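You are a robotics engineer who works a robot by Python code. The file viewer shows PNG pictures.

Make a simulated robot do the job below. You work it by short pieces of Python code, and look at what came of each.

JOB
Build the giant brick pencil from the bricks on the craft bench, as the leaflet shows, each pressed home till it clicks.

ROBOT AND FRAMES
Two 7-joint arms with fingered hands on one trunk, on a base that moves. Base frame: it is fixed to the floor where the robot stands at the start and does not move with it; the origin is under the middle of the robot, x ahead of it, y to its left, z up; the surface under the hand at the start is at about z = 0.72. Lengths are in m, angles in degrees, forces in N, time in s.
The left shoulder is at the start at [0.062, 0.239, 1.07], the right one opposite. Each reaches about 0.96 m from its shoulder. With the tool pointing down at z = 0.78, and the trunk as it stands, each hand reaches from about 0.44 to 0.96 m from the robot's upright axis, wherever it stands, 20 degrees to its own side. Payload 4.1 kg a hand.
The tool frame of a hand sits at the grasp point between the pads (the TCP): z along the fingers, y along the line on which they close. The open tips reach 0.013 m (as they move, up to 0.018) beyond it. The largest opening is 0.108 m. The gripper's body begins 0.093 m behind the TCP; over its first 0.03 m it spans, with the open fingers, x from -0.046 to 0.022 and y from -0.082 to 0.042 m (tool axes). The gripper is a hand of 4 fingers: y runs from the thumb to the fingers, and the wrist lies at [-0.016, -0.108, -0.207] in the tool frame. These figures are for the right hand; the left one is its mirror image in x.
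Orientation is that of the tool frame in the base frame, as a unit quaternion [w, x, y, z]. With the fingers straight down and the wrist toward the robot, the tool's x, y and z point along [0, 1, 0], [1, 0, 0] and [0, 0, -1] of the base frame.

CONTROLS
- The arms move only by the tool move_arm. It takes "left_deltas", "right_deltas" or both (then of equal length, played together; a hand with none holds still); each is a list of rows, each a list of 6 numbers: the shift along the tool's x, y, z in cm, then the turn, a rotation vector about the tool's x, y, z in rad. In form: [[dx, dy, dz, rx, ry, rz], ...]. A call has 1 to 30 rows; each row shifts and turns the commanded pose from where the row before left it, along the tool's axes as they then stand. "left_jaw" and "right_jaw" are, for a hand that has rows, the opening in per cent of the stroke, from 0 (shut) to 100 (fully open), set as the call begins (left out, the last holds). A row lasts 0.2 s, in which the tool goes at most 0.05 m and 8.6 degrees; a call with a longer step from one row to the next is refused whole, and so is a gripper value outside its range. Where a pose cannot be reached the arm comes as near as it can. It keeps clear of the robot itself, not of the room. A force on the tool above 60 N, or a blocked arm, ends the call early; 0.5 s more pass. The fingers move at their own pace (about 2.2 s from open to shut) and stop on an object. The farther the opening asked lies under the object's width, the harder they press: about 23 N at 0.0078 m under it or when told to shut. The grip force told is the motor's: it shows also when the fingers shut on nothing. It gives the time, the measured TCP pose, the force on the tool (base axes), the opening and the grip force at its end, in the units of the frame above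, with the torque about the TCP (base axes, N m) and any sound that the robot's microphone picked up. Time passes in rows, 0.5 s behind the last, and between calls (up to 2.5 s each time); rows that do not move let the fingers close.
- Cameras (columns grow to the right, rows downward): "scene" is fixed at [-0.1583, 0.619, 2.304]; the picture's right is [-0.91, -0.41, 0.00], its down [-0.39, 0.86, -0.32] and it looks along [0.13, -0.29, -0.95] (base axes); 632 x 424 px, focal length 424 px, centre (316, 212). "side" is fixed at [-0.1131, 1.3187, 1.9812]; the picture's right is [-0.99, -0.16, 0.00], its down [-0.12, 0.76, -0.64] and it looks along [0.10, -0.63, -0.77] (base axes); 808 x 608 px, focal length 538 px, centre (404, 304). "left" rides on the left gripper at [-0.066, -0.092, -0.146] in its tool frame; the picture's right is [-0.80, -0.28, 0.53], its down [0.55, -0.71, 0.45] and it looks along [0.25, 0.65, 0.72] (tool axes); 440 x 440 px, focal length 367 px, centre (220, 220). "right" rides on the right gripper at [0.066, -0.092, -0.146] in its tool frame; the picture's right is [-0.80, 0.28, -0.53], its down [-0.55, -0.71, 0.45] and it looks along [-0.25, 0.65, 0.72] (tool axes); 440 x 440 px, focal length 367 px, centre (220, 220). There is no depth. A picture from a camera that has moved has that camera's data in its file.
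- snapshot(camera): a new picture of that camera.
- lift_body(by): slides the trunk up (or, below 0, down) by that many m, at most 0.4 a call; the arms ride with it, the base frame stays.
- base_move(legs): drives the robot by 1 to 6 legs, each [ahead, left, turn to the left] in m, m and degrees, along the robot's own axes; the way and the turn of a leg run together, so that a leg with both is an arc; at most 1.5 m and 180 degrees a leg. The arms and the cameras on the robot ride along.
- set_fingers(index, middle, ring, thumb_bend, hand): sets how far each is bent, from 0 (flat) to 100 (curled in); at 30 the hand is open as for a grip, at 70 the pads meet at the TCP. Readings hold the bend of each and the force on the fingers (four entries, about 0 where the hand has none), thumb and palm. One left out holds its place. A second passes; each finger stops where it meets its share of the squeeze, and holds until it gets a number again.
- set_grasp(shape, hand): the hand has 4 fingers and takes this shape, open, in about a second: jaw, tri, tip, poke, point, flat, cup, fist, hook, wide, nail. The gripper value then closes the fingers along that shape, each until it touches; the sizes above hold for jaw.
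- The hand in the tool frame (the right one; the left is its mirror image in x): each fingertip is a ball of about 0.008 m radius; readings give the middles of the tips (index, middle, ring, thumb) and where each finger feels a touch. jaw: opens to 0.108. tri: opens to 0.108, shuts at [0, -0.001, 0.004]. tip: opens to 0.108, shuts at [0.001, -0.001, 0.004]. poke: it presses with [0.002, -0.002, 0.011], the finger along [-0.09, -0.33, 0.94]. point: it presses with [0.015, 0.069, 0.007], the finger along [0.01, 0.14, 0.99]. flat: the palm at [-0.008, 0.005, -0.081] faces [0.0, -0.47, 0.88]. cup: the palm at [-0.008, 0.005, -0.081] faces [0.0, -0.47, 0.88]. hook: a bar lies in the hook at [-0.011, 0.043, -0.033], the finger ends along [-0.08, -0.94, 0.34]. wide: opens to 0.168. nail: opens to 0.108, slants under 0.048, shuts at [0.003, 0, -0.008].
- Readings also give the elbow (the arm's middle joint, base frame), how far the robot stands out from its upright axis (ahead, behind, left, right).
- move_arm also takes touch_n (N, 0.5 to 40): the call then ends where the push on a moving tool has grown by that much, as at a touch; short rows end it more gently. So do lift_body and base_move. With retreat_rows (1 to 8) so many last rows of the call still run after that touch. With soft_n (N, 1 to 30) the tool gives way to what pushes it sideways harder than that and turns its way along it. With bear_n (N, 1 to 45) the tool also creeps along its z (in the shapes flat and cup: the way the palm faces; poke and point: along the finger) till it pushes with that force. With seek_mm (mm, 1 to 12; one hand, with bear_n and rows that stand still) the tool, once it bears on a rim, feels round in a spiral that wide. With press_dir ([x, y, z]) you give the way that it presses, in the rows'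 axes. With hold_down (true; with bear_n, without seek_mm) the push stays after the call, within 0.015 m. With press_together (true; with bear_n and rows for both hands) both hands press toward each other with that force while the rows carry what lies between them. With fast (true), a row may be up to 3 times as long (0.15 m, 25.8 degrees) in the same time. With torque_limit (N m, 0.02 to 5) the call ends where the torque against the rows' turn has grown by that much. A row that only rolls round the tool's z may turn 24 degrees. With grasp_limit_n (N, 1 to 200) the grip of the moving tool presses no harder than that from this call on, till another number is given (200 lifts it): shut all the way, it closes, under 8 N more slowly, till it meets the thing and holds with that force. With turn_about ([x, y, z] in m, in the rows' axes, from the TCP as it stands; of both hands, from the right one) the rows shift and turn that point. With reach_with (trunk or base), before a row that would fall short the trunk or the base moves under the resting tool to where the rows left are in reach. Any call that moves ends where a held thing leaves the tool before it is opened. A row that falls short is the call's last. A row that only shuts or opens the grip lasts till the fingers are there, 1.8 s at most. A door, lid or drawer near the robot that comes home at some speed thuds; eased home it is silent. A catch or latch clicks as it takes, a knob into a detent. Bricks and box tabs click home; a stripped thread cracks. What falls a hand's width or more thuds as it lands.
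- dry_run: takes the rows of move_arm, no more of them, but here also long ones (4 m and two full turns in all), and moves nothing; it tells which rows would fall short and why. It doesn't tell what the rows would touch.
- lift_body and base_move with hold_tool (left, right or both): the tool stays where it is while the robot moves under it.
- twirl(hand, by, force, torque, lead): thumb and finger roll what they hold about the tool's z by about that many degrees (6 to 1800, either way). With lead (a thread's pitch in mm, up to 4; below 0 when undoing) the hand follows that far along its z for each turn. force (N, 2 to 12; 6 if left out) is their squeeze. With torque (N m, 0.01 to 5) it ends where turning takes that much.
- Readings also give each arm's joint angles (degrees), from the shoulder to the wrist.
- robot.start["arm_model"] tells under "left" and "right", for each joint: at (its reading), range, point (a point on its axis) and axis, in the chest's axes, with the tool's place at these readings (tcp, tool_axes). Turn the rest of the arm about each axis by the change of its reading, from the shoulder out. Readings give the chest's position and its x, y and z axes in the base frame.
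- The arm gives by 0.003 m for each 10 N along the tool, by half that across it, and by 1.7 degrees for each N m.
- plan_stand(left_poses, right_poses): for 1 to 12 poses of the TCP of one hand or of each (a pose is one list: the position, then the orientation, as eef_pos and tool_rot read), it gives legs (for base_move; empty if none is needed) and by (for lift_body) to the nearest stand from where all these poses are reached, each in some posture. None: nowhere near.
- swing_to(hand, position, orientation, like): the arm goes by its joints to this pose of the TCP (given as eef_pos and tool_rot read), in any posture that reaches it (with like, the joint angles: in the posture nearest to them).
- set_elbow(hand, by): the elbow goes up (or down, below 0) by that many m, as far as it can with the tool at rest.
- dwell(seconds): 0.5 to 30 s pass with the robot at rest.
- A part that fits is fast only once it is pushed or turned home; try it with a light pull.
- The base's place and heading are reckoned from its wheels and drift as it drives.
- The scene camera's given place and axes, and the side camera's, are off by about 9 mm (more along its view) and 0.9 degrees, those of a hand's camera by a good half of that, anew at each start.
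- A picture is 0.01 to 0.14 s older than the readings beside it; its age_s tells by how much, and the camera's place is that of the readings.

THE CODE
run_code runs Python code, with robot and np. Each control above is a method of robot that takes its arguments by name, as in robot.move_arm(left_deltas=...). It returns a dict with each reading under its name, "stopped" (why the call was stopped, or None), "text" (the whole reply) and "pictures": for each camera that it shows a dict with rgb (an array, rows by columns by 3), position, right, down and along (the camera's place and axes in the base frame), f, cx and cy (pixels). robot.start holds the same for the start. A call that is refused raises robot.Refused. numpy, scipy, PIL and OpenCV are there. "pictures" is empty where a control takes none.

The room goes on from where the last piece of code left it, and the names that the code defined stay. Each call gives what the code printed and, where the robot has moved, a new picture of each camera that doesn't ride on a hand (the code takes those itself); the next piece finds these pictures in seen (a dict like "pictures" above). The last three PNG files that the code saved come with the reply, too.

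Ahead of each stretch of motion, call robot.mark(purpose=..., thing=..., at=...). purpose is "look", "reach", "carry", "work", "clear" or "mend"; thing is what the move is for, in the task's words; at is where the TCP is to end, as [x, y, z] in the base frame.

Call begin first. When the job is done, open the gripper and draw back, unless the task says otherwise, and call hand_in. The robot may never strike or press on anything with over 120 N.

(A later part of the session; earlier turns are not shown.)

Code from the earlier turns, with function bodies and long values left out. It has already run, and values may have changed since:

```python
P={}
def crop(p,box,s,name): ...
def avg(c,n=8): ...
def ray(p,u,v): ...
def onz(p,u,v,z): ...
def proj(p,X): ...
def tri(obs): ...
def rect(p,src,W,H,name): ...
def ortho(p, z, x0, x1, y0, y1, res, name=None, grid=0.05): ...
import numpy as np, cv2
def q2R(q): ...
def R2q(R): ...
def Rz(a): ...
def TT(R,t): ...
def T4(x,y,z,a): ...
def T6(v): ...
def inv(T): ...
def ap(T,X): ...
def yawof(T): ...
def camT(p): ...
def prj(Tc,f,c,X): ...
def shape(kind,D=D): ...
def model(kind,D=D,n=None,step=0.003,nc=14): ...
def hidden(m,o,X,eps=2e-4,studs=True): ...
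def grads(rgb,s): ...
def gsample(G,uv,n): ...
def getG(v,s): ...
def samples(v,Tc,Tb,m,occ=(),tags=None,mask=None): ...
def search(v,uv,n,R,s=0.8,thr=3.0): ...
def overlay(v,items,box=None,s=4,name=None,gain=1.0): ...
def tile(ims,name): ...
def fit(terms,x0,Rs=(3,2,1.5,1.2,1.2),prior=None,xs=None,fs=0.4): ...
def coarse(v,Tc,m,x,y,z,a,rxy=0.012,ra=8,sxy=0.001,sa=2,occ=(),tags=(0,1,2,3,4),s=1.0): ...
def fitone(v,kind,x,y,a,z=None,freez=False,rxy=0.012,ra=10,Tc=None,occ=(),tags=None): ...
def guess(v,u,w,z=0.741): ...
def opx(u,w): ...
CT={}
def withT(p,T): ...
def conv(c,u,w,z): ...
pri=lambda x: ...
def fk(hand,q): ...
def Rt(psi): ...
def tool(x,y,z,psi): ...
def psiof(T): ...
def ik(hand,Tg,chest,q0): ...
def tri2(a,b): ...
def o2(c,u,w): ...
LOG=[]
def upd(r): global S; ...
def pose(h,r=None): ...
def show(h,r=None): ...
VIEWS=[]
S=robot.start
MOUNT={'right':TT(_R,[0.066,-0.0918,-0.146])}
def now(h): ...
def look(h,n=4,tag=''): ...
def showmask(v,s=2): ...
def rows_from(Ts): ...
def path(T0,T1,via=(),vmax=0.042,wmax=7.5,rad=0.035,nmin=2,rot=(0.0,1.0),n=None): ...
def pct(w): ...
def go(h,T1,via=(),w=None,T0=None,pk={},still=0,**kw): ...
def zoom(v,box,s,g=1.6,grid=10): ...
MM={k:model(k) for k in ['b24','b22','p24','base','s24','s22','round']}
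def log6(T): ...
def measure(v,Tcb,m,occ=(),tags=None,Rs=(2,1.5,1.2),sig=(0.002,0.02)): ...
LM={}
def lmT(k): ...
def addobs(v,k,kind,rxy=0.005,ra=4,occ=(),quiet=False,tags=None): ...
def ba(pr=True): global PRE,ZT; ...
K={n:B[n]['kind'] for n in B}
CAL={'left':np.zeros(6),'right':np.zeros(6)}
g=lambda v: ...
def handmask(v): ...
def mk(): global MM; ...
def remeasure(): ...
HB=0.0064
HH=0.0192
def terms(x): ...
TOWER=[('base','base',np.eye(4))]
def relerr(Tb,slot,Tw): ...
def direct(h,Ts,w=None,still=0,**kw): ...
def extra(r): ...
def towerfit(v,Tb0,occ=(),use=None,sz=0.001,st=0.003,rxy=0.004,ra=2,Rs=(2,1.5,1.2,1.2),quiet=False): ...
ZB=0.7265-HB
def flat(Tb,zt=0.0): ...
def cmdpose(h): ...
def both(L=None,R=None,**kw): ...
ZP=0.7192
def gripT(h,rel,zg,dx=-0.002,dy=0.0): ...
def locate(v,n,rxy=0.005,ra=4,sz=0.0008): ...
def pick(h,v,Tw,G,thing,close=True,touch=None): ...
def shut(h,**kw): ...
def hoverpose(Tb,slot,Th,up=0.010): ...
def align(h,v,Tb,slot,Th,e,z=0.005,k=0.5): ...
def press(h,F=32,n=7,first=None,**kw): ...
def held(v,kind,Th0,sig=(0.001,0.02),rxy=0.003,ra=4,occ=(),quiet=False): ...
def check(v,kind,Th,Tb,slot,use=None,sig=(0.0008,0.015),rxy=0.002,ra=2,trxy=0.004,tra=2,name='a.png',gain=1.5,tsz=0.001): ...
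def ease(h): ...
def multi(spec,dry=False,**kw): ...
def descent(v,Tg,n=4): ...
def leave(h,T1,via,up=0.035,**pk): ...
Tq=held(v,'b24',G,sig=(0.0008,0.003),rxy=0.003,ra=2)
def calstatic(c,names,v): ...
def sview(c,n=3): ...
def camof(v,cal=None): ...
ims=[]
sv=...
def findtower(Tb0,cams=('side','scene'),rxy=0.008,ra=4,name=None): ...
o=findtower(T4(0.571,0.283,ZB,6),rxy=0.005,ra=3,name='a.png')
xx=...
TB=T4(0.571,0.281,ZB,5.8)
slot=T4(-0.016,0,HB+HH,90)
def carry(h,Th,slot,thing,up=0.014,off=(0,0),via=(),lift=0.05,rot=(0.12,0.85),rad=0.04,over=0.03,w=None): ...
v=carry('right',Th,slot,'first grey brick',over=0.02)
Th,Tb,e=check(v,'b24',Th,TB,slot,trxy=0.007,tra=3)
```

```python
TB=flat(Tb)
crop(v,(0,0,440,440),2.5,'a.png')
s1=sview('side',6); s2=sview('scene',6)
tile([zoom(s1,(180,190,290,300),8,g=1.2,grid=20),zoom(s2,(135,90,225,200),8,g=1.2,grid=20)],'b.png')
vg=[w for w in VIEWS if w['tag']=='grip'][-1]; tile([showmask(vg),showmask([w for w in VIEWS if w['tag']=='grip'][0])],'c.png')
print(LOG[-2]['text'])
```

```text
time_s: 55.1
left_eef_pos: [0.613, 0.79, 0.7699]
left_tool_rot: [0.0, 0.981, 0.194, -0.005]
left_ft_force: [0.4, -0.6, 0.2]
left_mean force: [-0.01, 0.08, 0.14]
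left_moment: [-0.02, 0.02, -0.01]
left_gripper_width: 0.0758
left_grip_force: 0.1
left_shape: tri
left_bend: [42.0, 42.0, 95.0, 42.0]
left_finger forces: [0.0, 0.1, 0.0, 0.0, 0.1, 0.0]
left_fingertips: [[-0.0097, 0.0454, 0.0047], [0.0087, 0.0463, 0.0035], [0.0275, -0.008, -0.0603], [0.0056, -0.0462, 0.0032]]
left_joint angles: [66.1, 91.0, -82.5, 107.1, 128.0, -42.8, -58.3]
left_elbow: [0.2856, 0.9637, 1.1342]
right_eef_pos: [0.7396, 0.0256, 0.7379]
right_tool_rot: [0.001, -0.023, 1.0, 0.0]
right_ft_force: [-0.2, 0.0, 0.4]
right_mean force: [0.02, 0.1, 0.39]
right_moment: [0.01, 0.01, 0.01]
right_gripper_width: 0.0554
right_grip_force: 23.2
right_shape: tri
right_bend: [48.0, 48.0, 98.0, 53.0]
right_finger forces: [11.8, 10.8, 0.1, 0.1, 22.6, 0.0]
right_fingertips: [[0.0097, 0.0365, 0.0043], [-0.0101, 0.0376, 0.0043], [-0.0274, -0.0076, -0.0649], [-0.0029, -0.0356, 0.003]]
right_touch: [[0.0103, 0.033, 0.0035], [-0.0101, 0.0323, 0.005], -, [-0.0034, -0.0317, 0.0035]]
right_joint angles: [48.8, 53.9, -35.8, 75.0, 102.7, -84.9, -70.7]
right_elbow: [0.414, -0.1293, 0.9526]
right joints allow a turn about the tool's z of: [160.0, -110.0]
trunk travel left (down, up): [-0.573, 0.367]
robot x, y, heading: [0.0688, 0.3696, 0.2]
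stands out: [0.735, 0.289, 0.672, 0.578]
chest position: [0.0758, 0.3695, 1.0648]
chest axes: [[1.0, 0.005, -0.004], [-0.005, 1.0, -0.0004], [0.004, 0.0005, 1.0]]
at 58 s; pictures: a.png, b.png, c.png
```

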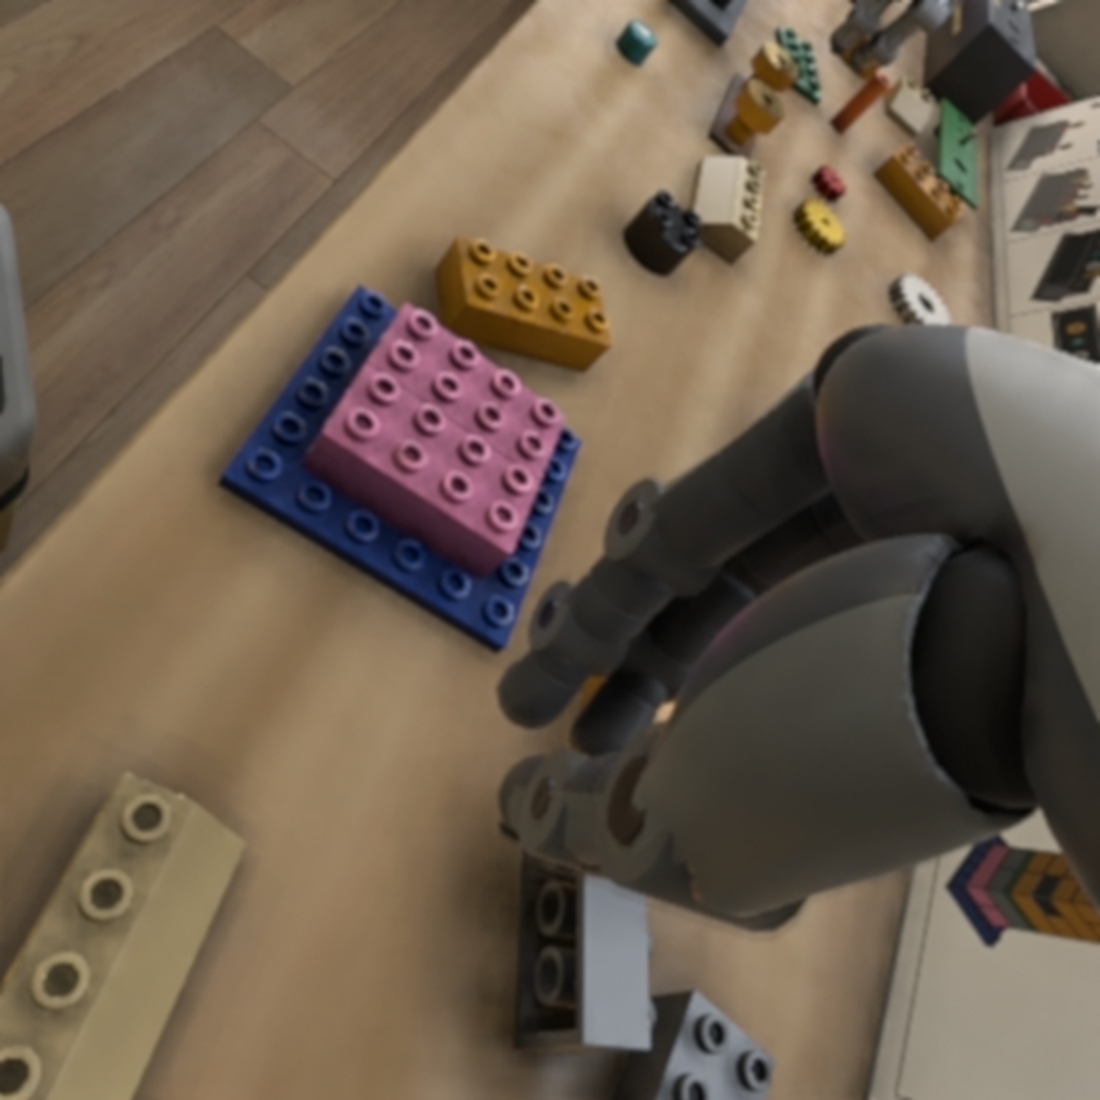

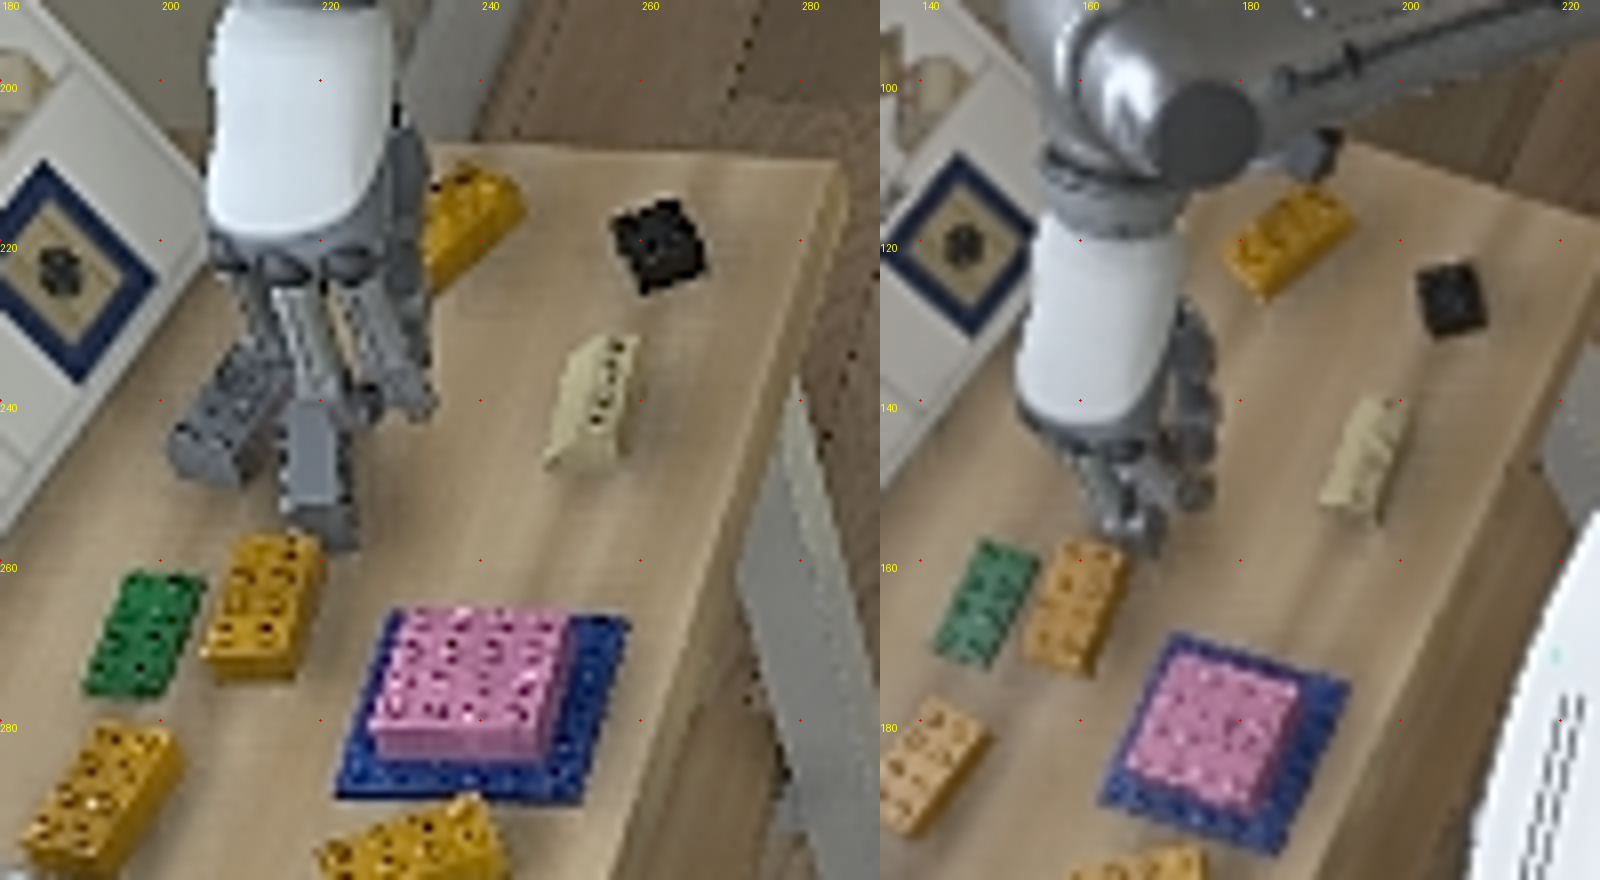

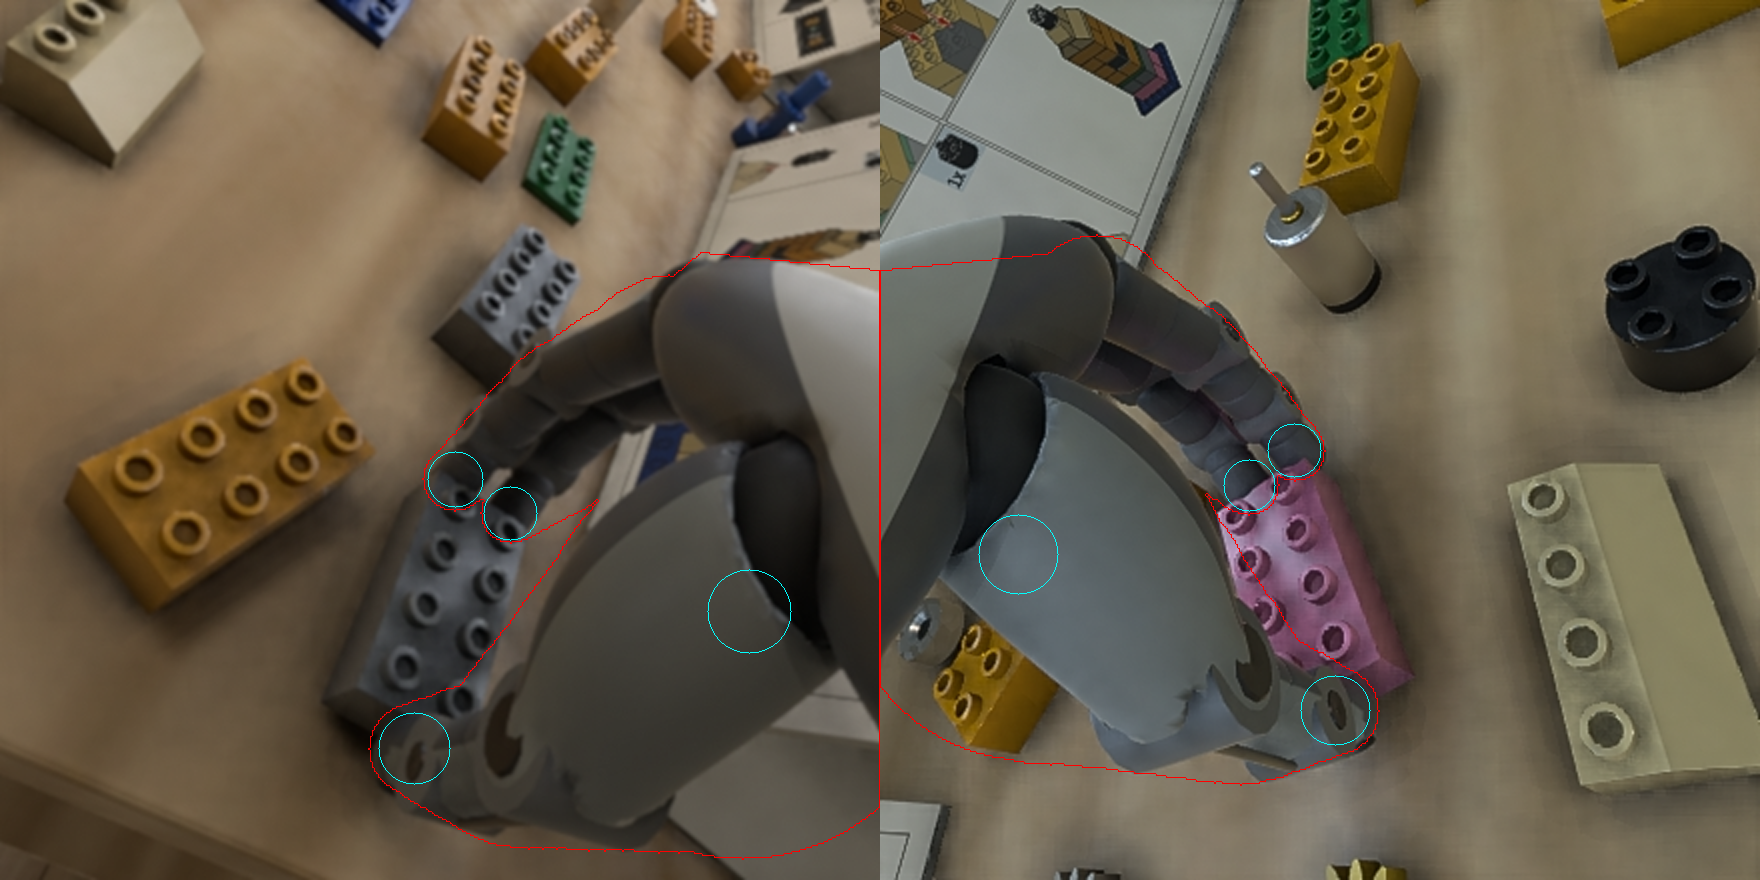

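```python
for u,w,z in [(583,1044,0.751),(650,1049,0.751),(517,1046,0.7192),(583,880,0.751)]: print(onz(withT(v,camof(v)),u/2.5,w/2.5,z).round(4))
xx,info=fitone(v,'b24',*LM['Y4b'][[0,1,3]],z=ZP,Tc=camof(v),rxy=0.004,ra=4); print(xx,info); LM['Y4b']=np.array([xx[0],xx[1],0,xx[3]])
q=LM['greyA2']; T0=now('right'); Tg=tool(q[0],q[1],0.785,q[3])
robot.mark(purpose='reach',thing='first grey brick',at=list(Tg[:3,3]))
r=multi({'right':(path(T0,Tg,via=[[q[0]-0.02,q[1]+0.005,0.80]],n=6),0.076)})
vr=look('right',6,'hover greyA'); Tw=locate(vr,'greyA2'); showmask(vr,3).save('a.png')
```

```text
[0.6774 0.1477 0.751 ]
[0.695  0.1552 0.751 ]
[0.6784 0.1491 0.7192]
[0.6631 0.1805 0.751 ]
[ 0.56816585  0.36867847  0.7192     35.46016996] {'n': 279, 'med': 0.393, 'inl': 0.75}
right rows 6 t 59.4 pos [0.7261 0.1453 0.7863] err mm [ 1.6 -1.1  1.3] psi 84.64 tilt [0.02 0.04] F [-0.6, -0.6, -0.1] w 0.0768 q [ 49.  52. -37.  95.  96. -76. -43.]
stop None heard None
held: in tool mm [-0.86  1.23 66.39] | world [0.7271 0.1465 0.7199] yaw 83.71 tilt [-0.01 -0.02] 306 0.255 0.9
at 59 s; pictures: scene, side, a.png
```

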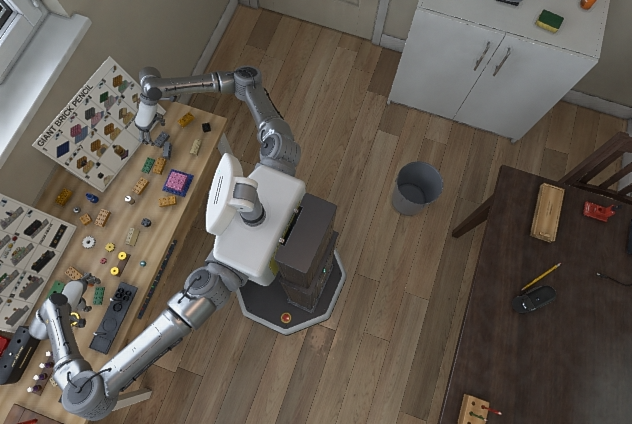

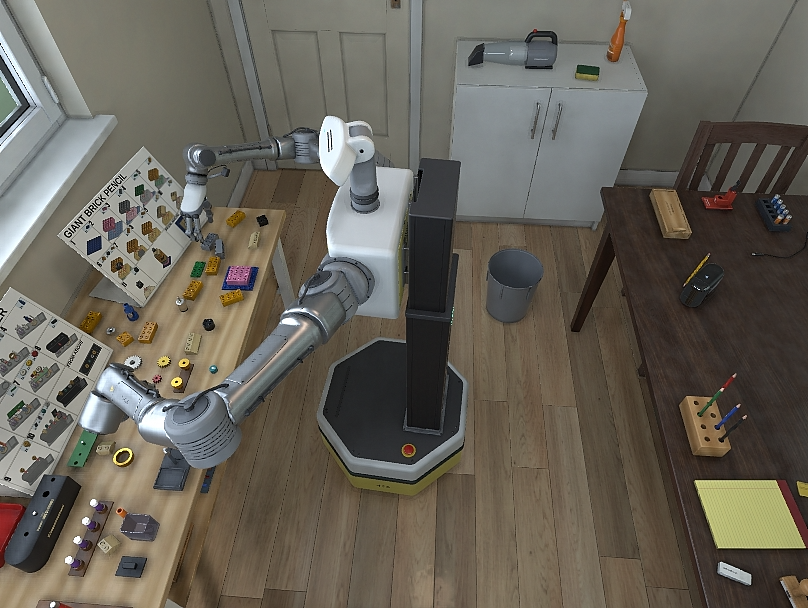

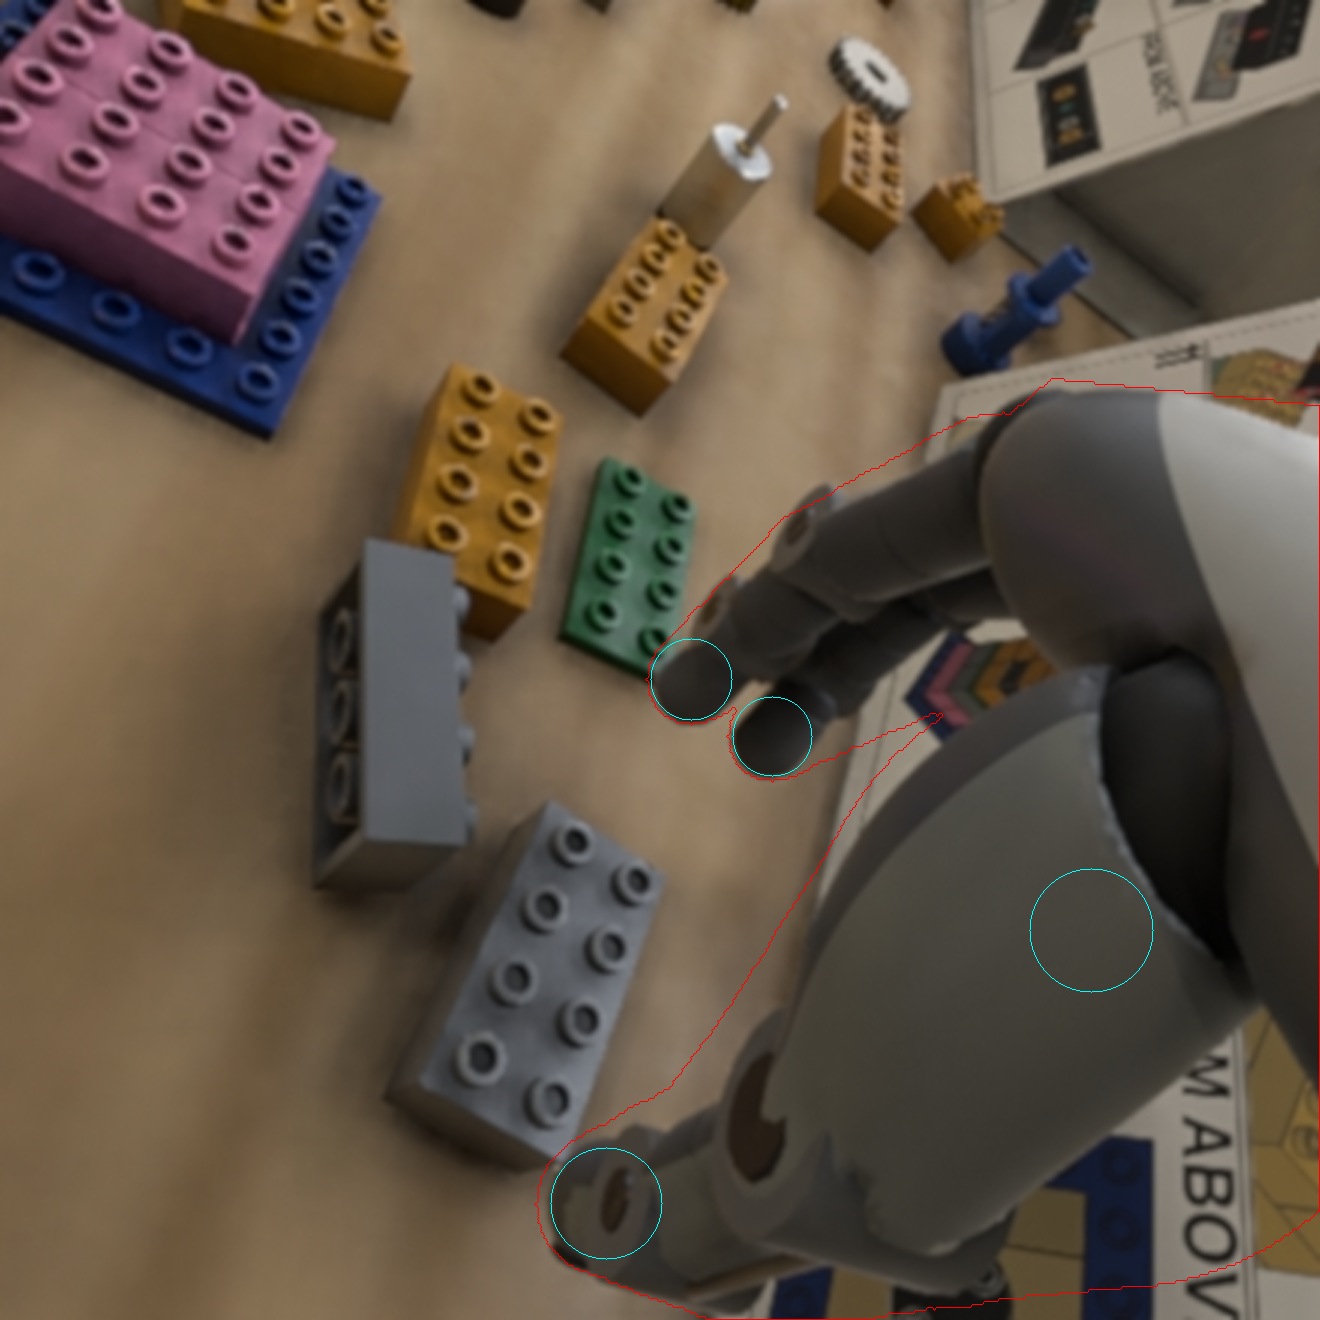

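```python
def sideT(x,y,a):  # brick on its long side, studs toward a
    c,s=np.cos(np.radians(a)),np.sin(np.radians(a)); return TT(np.array([[-s,0,c],[c,0,s],[0,1,0.]]),[x,y,ZP+0.0159])
xf,info=fit(lambda q:[(vr,camof(vr),sideT(*q),MM['b24'],(),(0,1,2))],[0.6660,0.1775,23],Rs=(5,3,2,1.5)); print(xf,info['med'],info['inl'])
overlay(vr,[(camof(vr),sideT(*xf),MM['b24'])],s=6,name='a.png',gain=1.5)
xx,info=fitone(vr,'b24',*LM['Y2'][[0,1,3]],z=ZP,Tc=camof(vr),rxy=0.006,ra=6,occ=[(MM['b24'],sideT(*xf))]); print('Y2',xx,LM['Y2'])
def pick(h,v,Tw,G,thing,kind='b24',touch=None,close=True):
    Tg=Tw@inv(G); robot.mark(purpose='reach',thing=thing,at=list(Tg[:3,3]))
    r=direct(h,descent(v,Tg),**({'touch_n':touch} if touch else {}))
    if r['stopped'] or not close: return None,None
    v=shut(h); print(S[h+'_fingertips'])
    return v,held(v,kind,G,sig=(0.0008,0.01),rxy=0.005,ra=7)
G=gripT('right',0,0.017,dx=-0.0018)
v,Th=pick('right',vr,Tw,G,'first grey brick')
robot.mark(purpose='carry',thing='first grey brick',at=[0.556,0.28,0.777])
T0=now('right'); r=direct('right',path(T0,T4(0,0,0.03,0)@T0,n=3)); print(r['right_fingertips'],r['right_finger forces'])
v=look('right',4,'lifted'); Th=held(v,'b24',Th,sig=(0.002,0.03))
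```

```text
[ 0.66680951  0.17639034 23.44355215] 0.361 0.71
Y2 [ 0.67544352  0.24582598  0.7192     98.87599061] [  0.67199638   0.24179667   0.         100.5565793 ]
right rows 4 t 60.5 pos [0.7262 0.1483 0.7343] psi 83.84 tilt [-0.08 -0.04] F [-0.7, 0.2, -0.2] M [-0.03, 0.02, -0.01] w 0.0768 stop None
shut: w 0.0626 forces [0.7, 0.0, 0.1, 0.0, 0.7, 0.1] F [0.4, -0.2, -0.1] touch [[0.0088, 0.0304, 0.0057], None, None, [-0.0045, -0.0347, 0.0035]] None
[[0.0083, 0.0371, 0.0048], [-0.0094, 0.0377, 0.0037], [-0.0272, -0.0082, -0.06], [-0.0038, -0.0414, 0.0035]]
held: in tool mm [-0.16 -1.24 15.6 ] | world [0.7263 0.147  0.7191] yaw 84.27 tilt [-0.22 -0.61] 256 0.277 0.87
right rows 3 t 62.9 pos [0.7248 0.1481 0.7662] psi 83.8 tilt [-0.07  0.07] F [-0.2, 0.4, -0.6] M [-0.02, -0.02, 0.0] w 0.054 stop None
   extra {'right_touch': [[0.009, 0.0307, 0.004], [-0.0102, 0.0309, 0.0048], None, [-0.0036, -0.0329, 0.0037]]}
[[0.0091, 0.0363, 0.0036], [-0.0099, 0.0365, 0.004], [-0.0269, -0.0058, -0.0683], [-0.0045, -0.0389, 0.0038]] [10.9, 10.8, 0.1, 0.0, 21.8, 0.1]
held: in tool mm [ 0.25 -0.82 14.71] | world [0.7245 0.1474 0.7515] yaw 84.07 tilt [ 0.37 -1.08] 258 0.235 0.88
at 63 s; pictures: scene, side, a.png
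```

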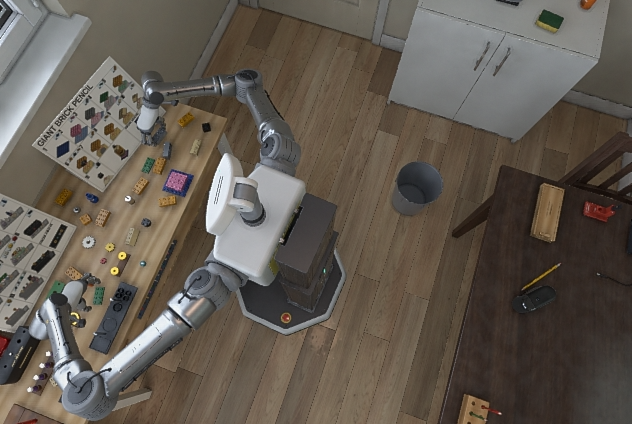

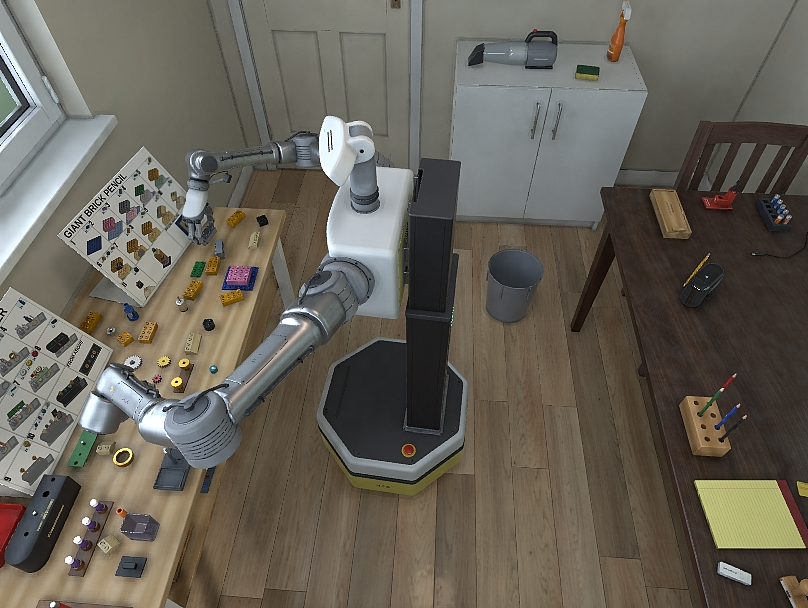

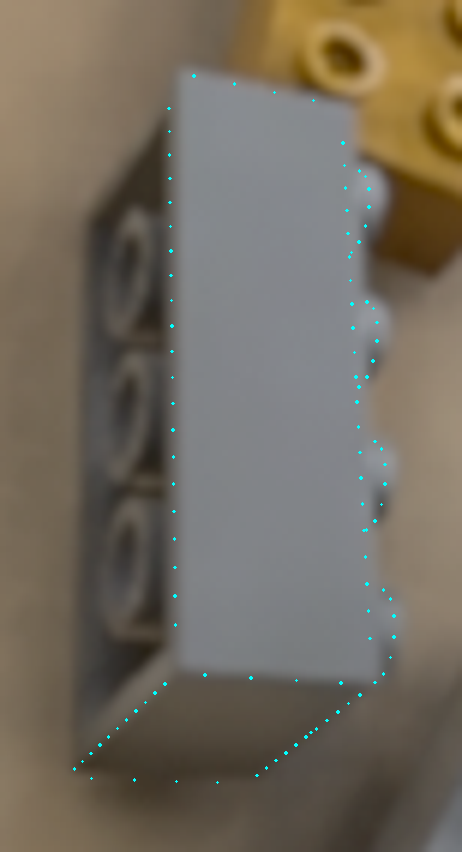

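```python
LM['Y2b']=np.array([xx[0],xx[1],0,xx[3]]);K['Y2b']='b24'
def shut(h,n=3,**kw):
    r=upd(robot.move_arm(**{h+'_deltas':[[0]*6]*n,h+'_jaw':0},**kw))
    print('shut: t',r['time_s'],'w',r[h+'_gripper_width'],'forces',r[h+'_finger forces'],'F',r[h+'_ft_force'],'touch',r.get(h+'_touch'),r['stopped'])
    return look(h,4,'grip')
v=carry('right',Th,slot,'first grey brick',up=0.011,lift=0.018,over=0.012,rad=0.02)
if S['stopped'] is None: Th,Tb,e=check(v,'b24',Th,TB,slot,trxy=0.004,tra=2)
```

```text
right rows 8 t 65.8 pos [0.557  0.2831 0.7714] err mm [ 0.6  1.7 -0. ] psi 96.69 tilt [0.   0.03] F [0.3, 0.8, -1.1] w 0.0539 q [ 43.  49. -45. 128.  84. -72. -22.]
stop None heard None
ff [10.7, 11.1, 0.0, 0.1, 21.7, 0.0] [[0.009, 0.0307, 0.0047], [-0.0098, 0.03, 0.0041], None, [-0.0036, -0.0331, 0.0032]]
held: in tool mm [ 0.53 -1.08 14.6 ] | world [0.5566 0.282  0.7568] yaw 97.12 tilt [ 0.76 -0.71] 260 0.262 0.9
tower top [0.5732 0.2829 0.7462] dz mm 0.55 yaw 6.96 tilt [-0.03  0.11] 401 0.357 0.79
brick vs its place: mm [ 1.12  0.59 10.52] deg [ 0.68 -0.91  0.17]
at 66 s; pictures: scene, side, a.png
```

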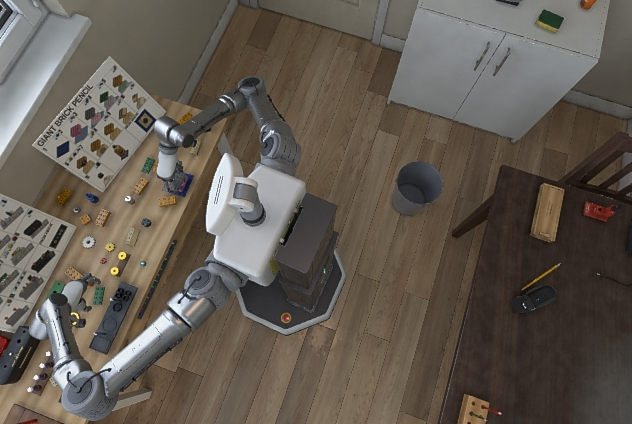

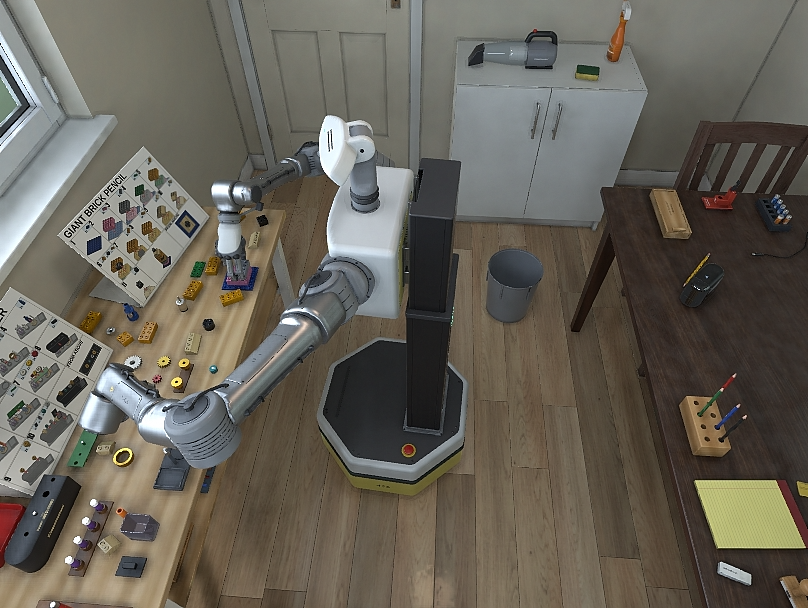

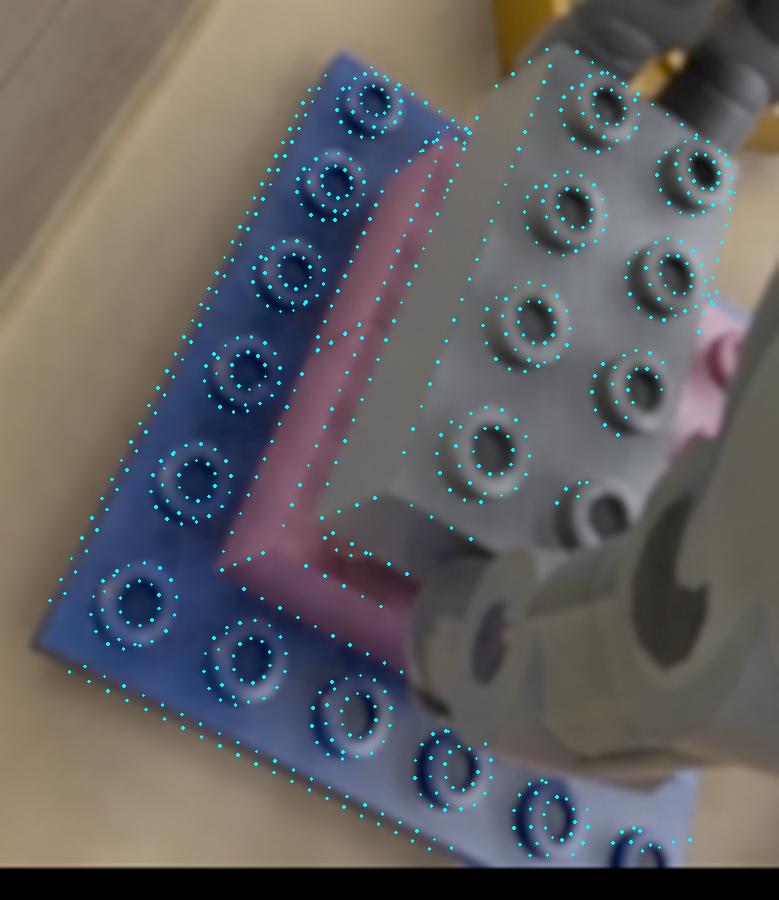

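```python
K1=0.0
def prj(Tc,f,c,X):
    Y=ap(inv(Tc),X); p=Y[...,:2]/Y[...,2:3]
    if K1: p=p*(1+K1*(p**2).sum(-1,keepdims=True))
    return p*f+np.asarray(c)
def k1test(sets):
    def terms(x):
        global K1
        K1=x[0]; out=[]
        for j,(w,items) in enumerate(sets):
            Tc=camof(w)@T6(x[1+6*j:7+6*j])
            for (T,m,occ) in items: out.append((w,Tc,T,m,occ,(0,3,4,5)))
        return out
    x,info=fit(terms,np.zeros(1+6*len(sets)),Rs=(2,1.5,1.2),xs=[0.01]+([1e-3]*3+[1e-2]*3)*len(sets)); J=info['J']; print('k1',x[0].round(4),'+-',(0.3*np.sqrt(np.linalg.inv(J.T@J)[0,0])).round(4),info['n'],info['med'],info['inl'])
    globals()['K1']=0.0
vt=[w for w in VIEWS if w['tag']=='top press pinkA'][0]; vo=[w for w in VIEWS if w['tag']=='over pinkA'][0]; vn=[w for w in VIEWS if w['tag']=='near place pinkB'][0]
A=T4(0.5809,0.2381,ZB,6.25);A2=T4(0.5802,0.2391,ZB,6.24);A3=T4(0.5722,0.2619,ZB+0.0005,5.92); sA=TOWER[1][2]
k1test([(vt,[(A,MM['base'],[(MM['b24'],A@sA)])]),(vo,[(A2,MM['base'],[(MM['b24'],A2@sA)])]),(v,[(Tb,MM['base'],[(MM['b24'],Tb@TOWER[1][2]),(MM['b24'],Tb@TOWER[2][2]),(MM['b24'],v['tl']@Th)])])])
k1test([(vn,[(A3,MM['base'],[(MM['b24'],A3@sA),(MM['b24'],T4(0.5694,0.2822,0.7342,5.9))])])])
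overlay(v,[(camof(v),Tb,MM['base'],[(MM['b24'],Tb@TOWER[1][2])])],box=(90,330,290,440),s=8,name='a.png',gain=1.8)
```

```text
k1 -0.0195 +- 0.0032 1394 0.318 0.8
k1 0.0131 +- 0.0074 353 0.297 0.8
at 66 s; pictures: a.png
```

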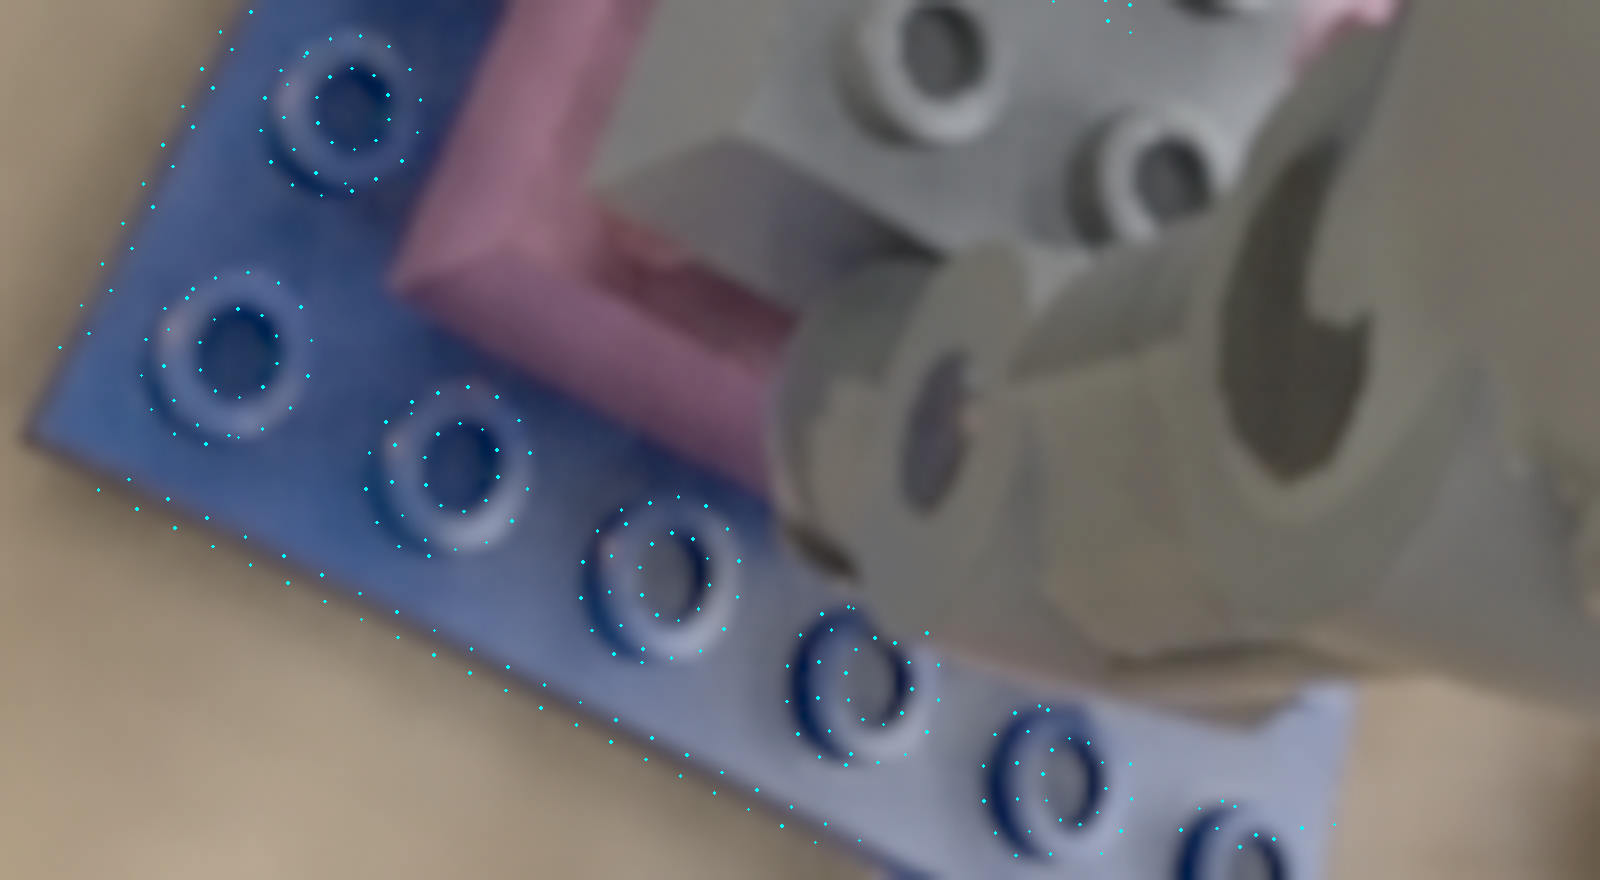

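```python
def place(h,v,kind,Th,Tb,slot,e,thing,F=30,use=None,tol=0.0007,n=7,z=0.0052):
    robot.mark(purpose='carry',thing=thing,at=list((Tb@slot@T4(0,0,z,0)@inv(Th))[:3,3]))
    r=align(h,v,Tb,slot,Th,e,z=z)
    v=look(h,6,'aligned'); Th,Tb,e=check(v,kind,Th,Tb,slot,use=use,trxy=0.002,tra=1,rxy=0.001,ra=1)
    if r['stopped'] or np.abs(e[:2]).max()>tol or abs(e[5])>0.018: print('NOT PRESSED'); return v,Th,Tb,e,False
    robot.mark(purpose='work',thing=thing,at=list(v['tl'][:3,3]-[0,0,e[2]]))
    r=press(h,F,n)
    v=look(h,6,'pressed'); Th,Tb,e=check(v,kind,Th,Tb,slot,use=use,sig=(0.002,0.02),name='b.png',trxy=0.003)
    return v,Th,Tb,e,('click' in str(r.get('heard')))
def release(h,w,thing,name,kind,slot,Tb):
    global TB
    TOWER.append((name,kind,slot.copy())); TB=flat(Tb,slot[2,3])
    robot.mark(purpose='clear',thing=thing,at=list(now(h)[:3,3]+[0,0,0.04]))
    ease(h); r=upd(robot.move_arm(**{h+'_deltas':[[0]*6],h+'_jaw':pct(w)}))
    print('open t',r['time_s'],'w',r[h+'_gripper_width'],'F',r[h+'_ft_force'],r[h+'_finger forces'],r.get('heard'))
    v=look(h,4,'released'); Tb,its=towerfit(v,TB,use=[t[0] for t in TOWER[-4:]]); TB=flat(Tb,slot[2,3]); return v
v,Th,Tb,e,ok=place('right',v,'b24',Th,Tb,slot,e,'first grey brick')
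if ok: v=release('right',0.076,'first grey brick','greyA','b24',slot,Tb)
```

```text
right rows 2 t 66.7 pos [0.5593 0.2796 0.7658] psi 96.62 tilt [ 0.19 -0.46] F [-0.4, 0.1, -0.5] M [0.0, -0.05, 0.0] w 0.0533 stop None
   extra {'right_touch': [[0.0088, 0.0313, 0.004], [-0.0088, 0.0308, 0.0037], None, [-0.0039, -0.033, 0.0024]]}
held: in tool mm [ 0.75 -0.97 14.53] | world [0.5587 0.2784 0.7513] yaw 97.45 tilt [0.81 0.25] 263 0.3 0.86
tower top [0.574  0.2823 0.7461] dz mm -0.15 yaw 6.85 tilt [-0.    0.14] 382 0.343 0.79
brick vs its place: mm [-1.97 -0.35  5.17] deg [0.82 0.02 0.59]
NOT PRESSED
at 67 s; pictures: scene, side, a.png
```

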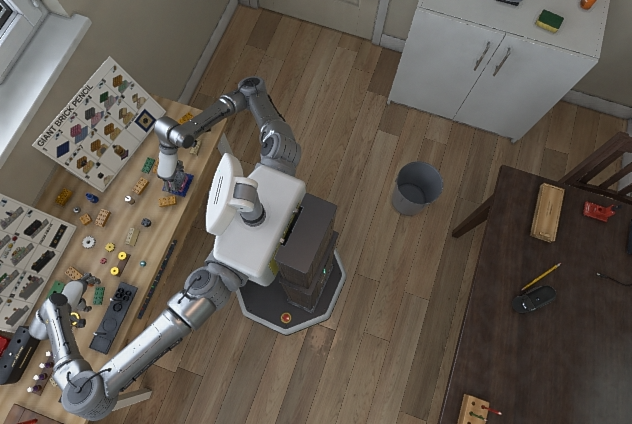

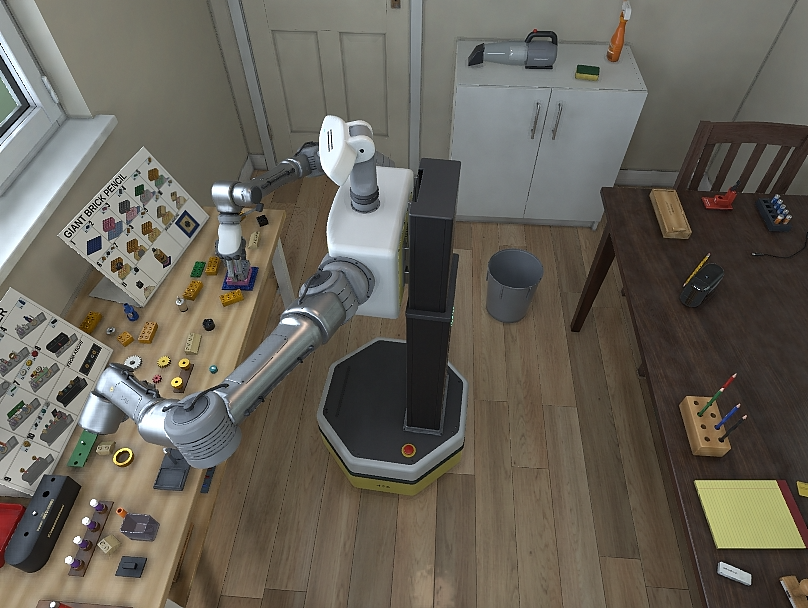

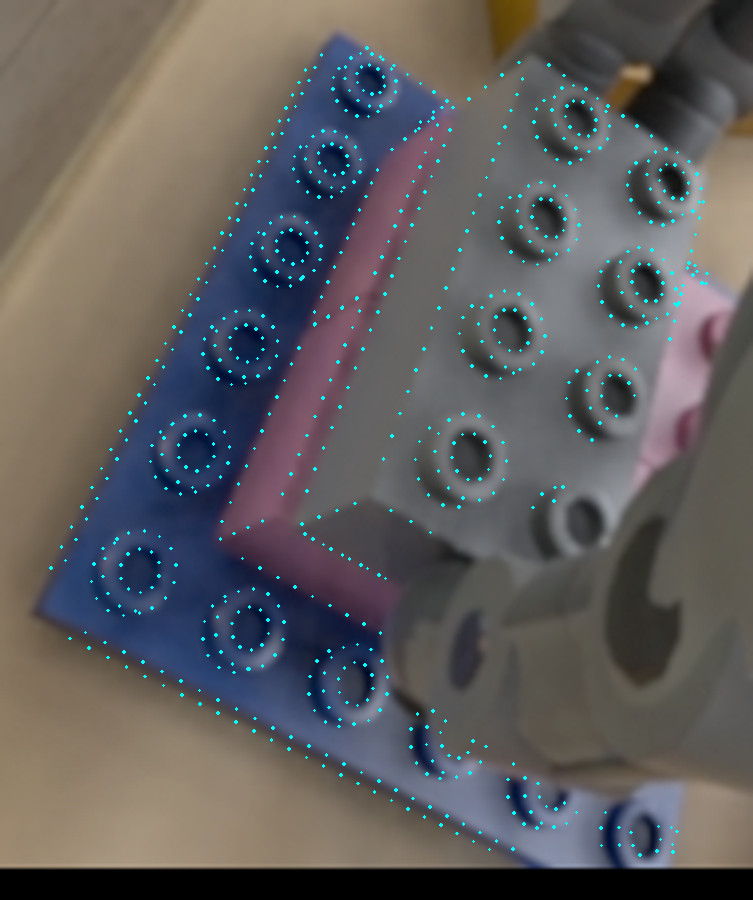

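```python
v,Th,Tb,e,ok=place('right',v,'b24',Th,Tb,slot,e,'first grey brick',z=0.0048,tol=0.0009)
if ok: v=release('right',0.076,'first grey brick','greyA','b24',slot,Tb)
```

```text
right rows 1 t 67.4 pos [0.5575 0.2822 0.766 ] psi 95.78 tilt [ 0.88 -0.15] F [0.0, -0.1, 0.0] M [0.01, -0.02, 0.01] w 0.0526 stop None
   extra {'right_touch': [[0.0094, 0.0307, 0.0046], [-0.009, 0.0315, 0.0042], None, [-0.0046, -0.0326, 0.0017]]}
held: in tool mm [ 0.65 -1.23 14.37] | world [0.5572 0.2809 0.7516] yaw 96.51 tilt [-0.28  0.04] 262 0.289 0.85
tower top [0.5737 0.2832 0.7466] dz mm 0.54 yaw 6.82 tilt [-0.03  0.17] 377 0.335 0.84
brick vs its place: mm [-0.34  0.68  5.01] deg [-0.27 -0.09 -0.32]
press t 69.3 HEARD click F [-1.7, -0.9, 28.2] M [-0.01, -0.07, 0.03] ff [10.4, 13.7, 0.1, 0.0, 25.7, 0.0] touch [[0.0084, 0.0296, 0.0048], [-0.0088, 0.0295, 0.0035], None, [-0.0049, -0.0338, 0.0027]] None
held: in tool mm [ 0.39 -1.7  12.02] | world [0.5564 0.2808 0.7442] yaw 96.74 tilt [-0.53 -0.83] 251 0.285 0.87
tower top [0.5715 0.2818 0.7452] dz mm -1.42 yaw 6.7 tilt [-0.01  0.15] 358 0.339 0.84
brick vs its place: mm [ 0.75 -0.89 -0.98] deg [-0.63 -0.91  0.03]
ease F [0.5, 0.2, 1.9] None None
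open t 71.6 w 0.0789 F [0.6, -0.8, -0.2] [0.0, 0.0, 0.0, 0.0, 0.0, 0.0] None
tower top [0.571  0.2803 0.7642] dz mm -0.74 yaw 6.55 tilt [ 0.07 -0.08] 576 0.323 0.82
at 72 s; pictures: scene, side, a.png, b.png
```

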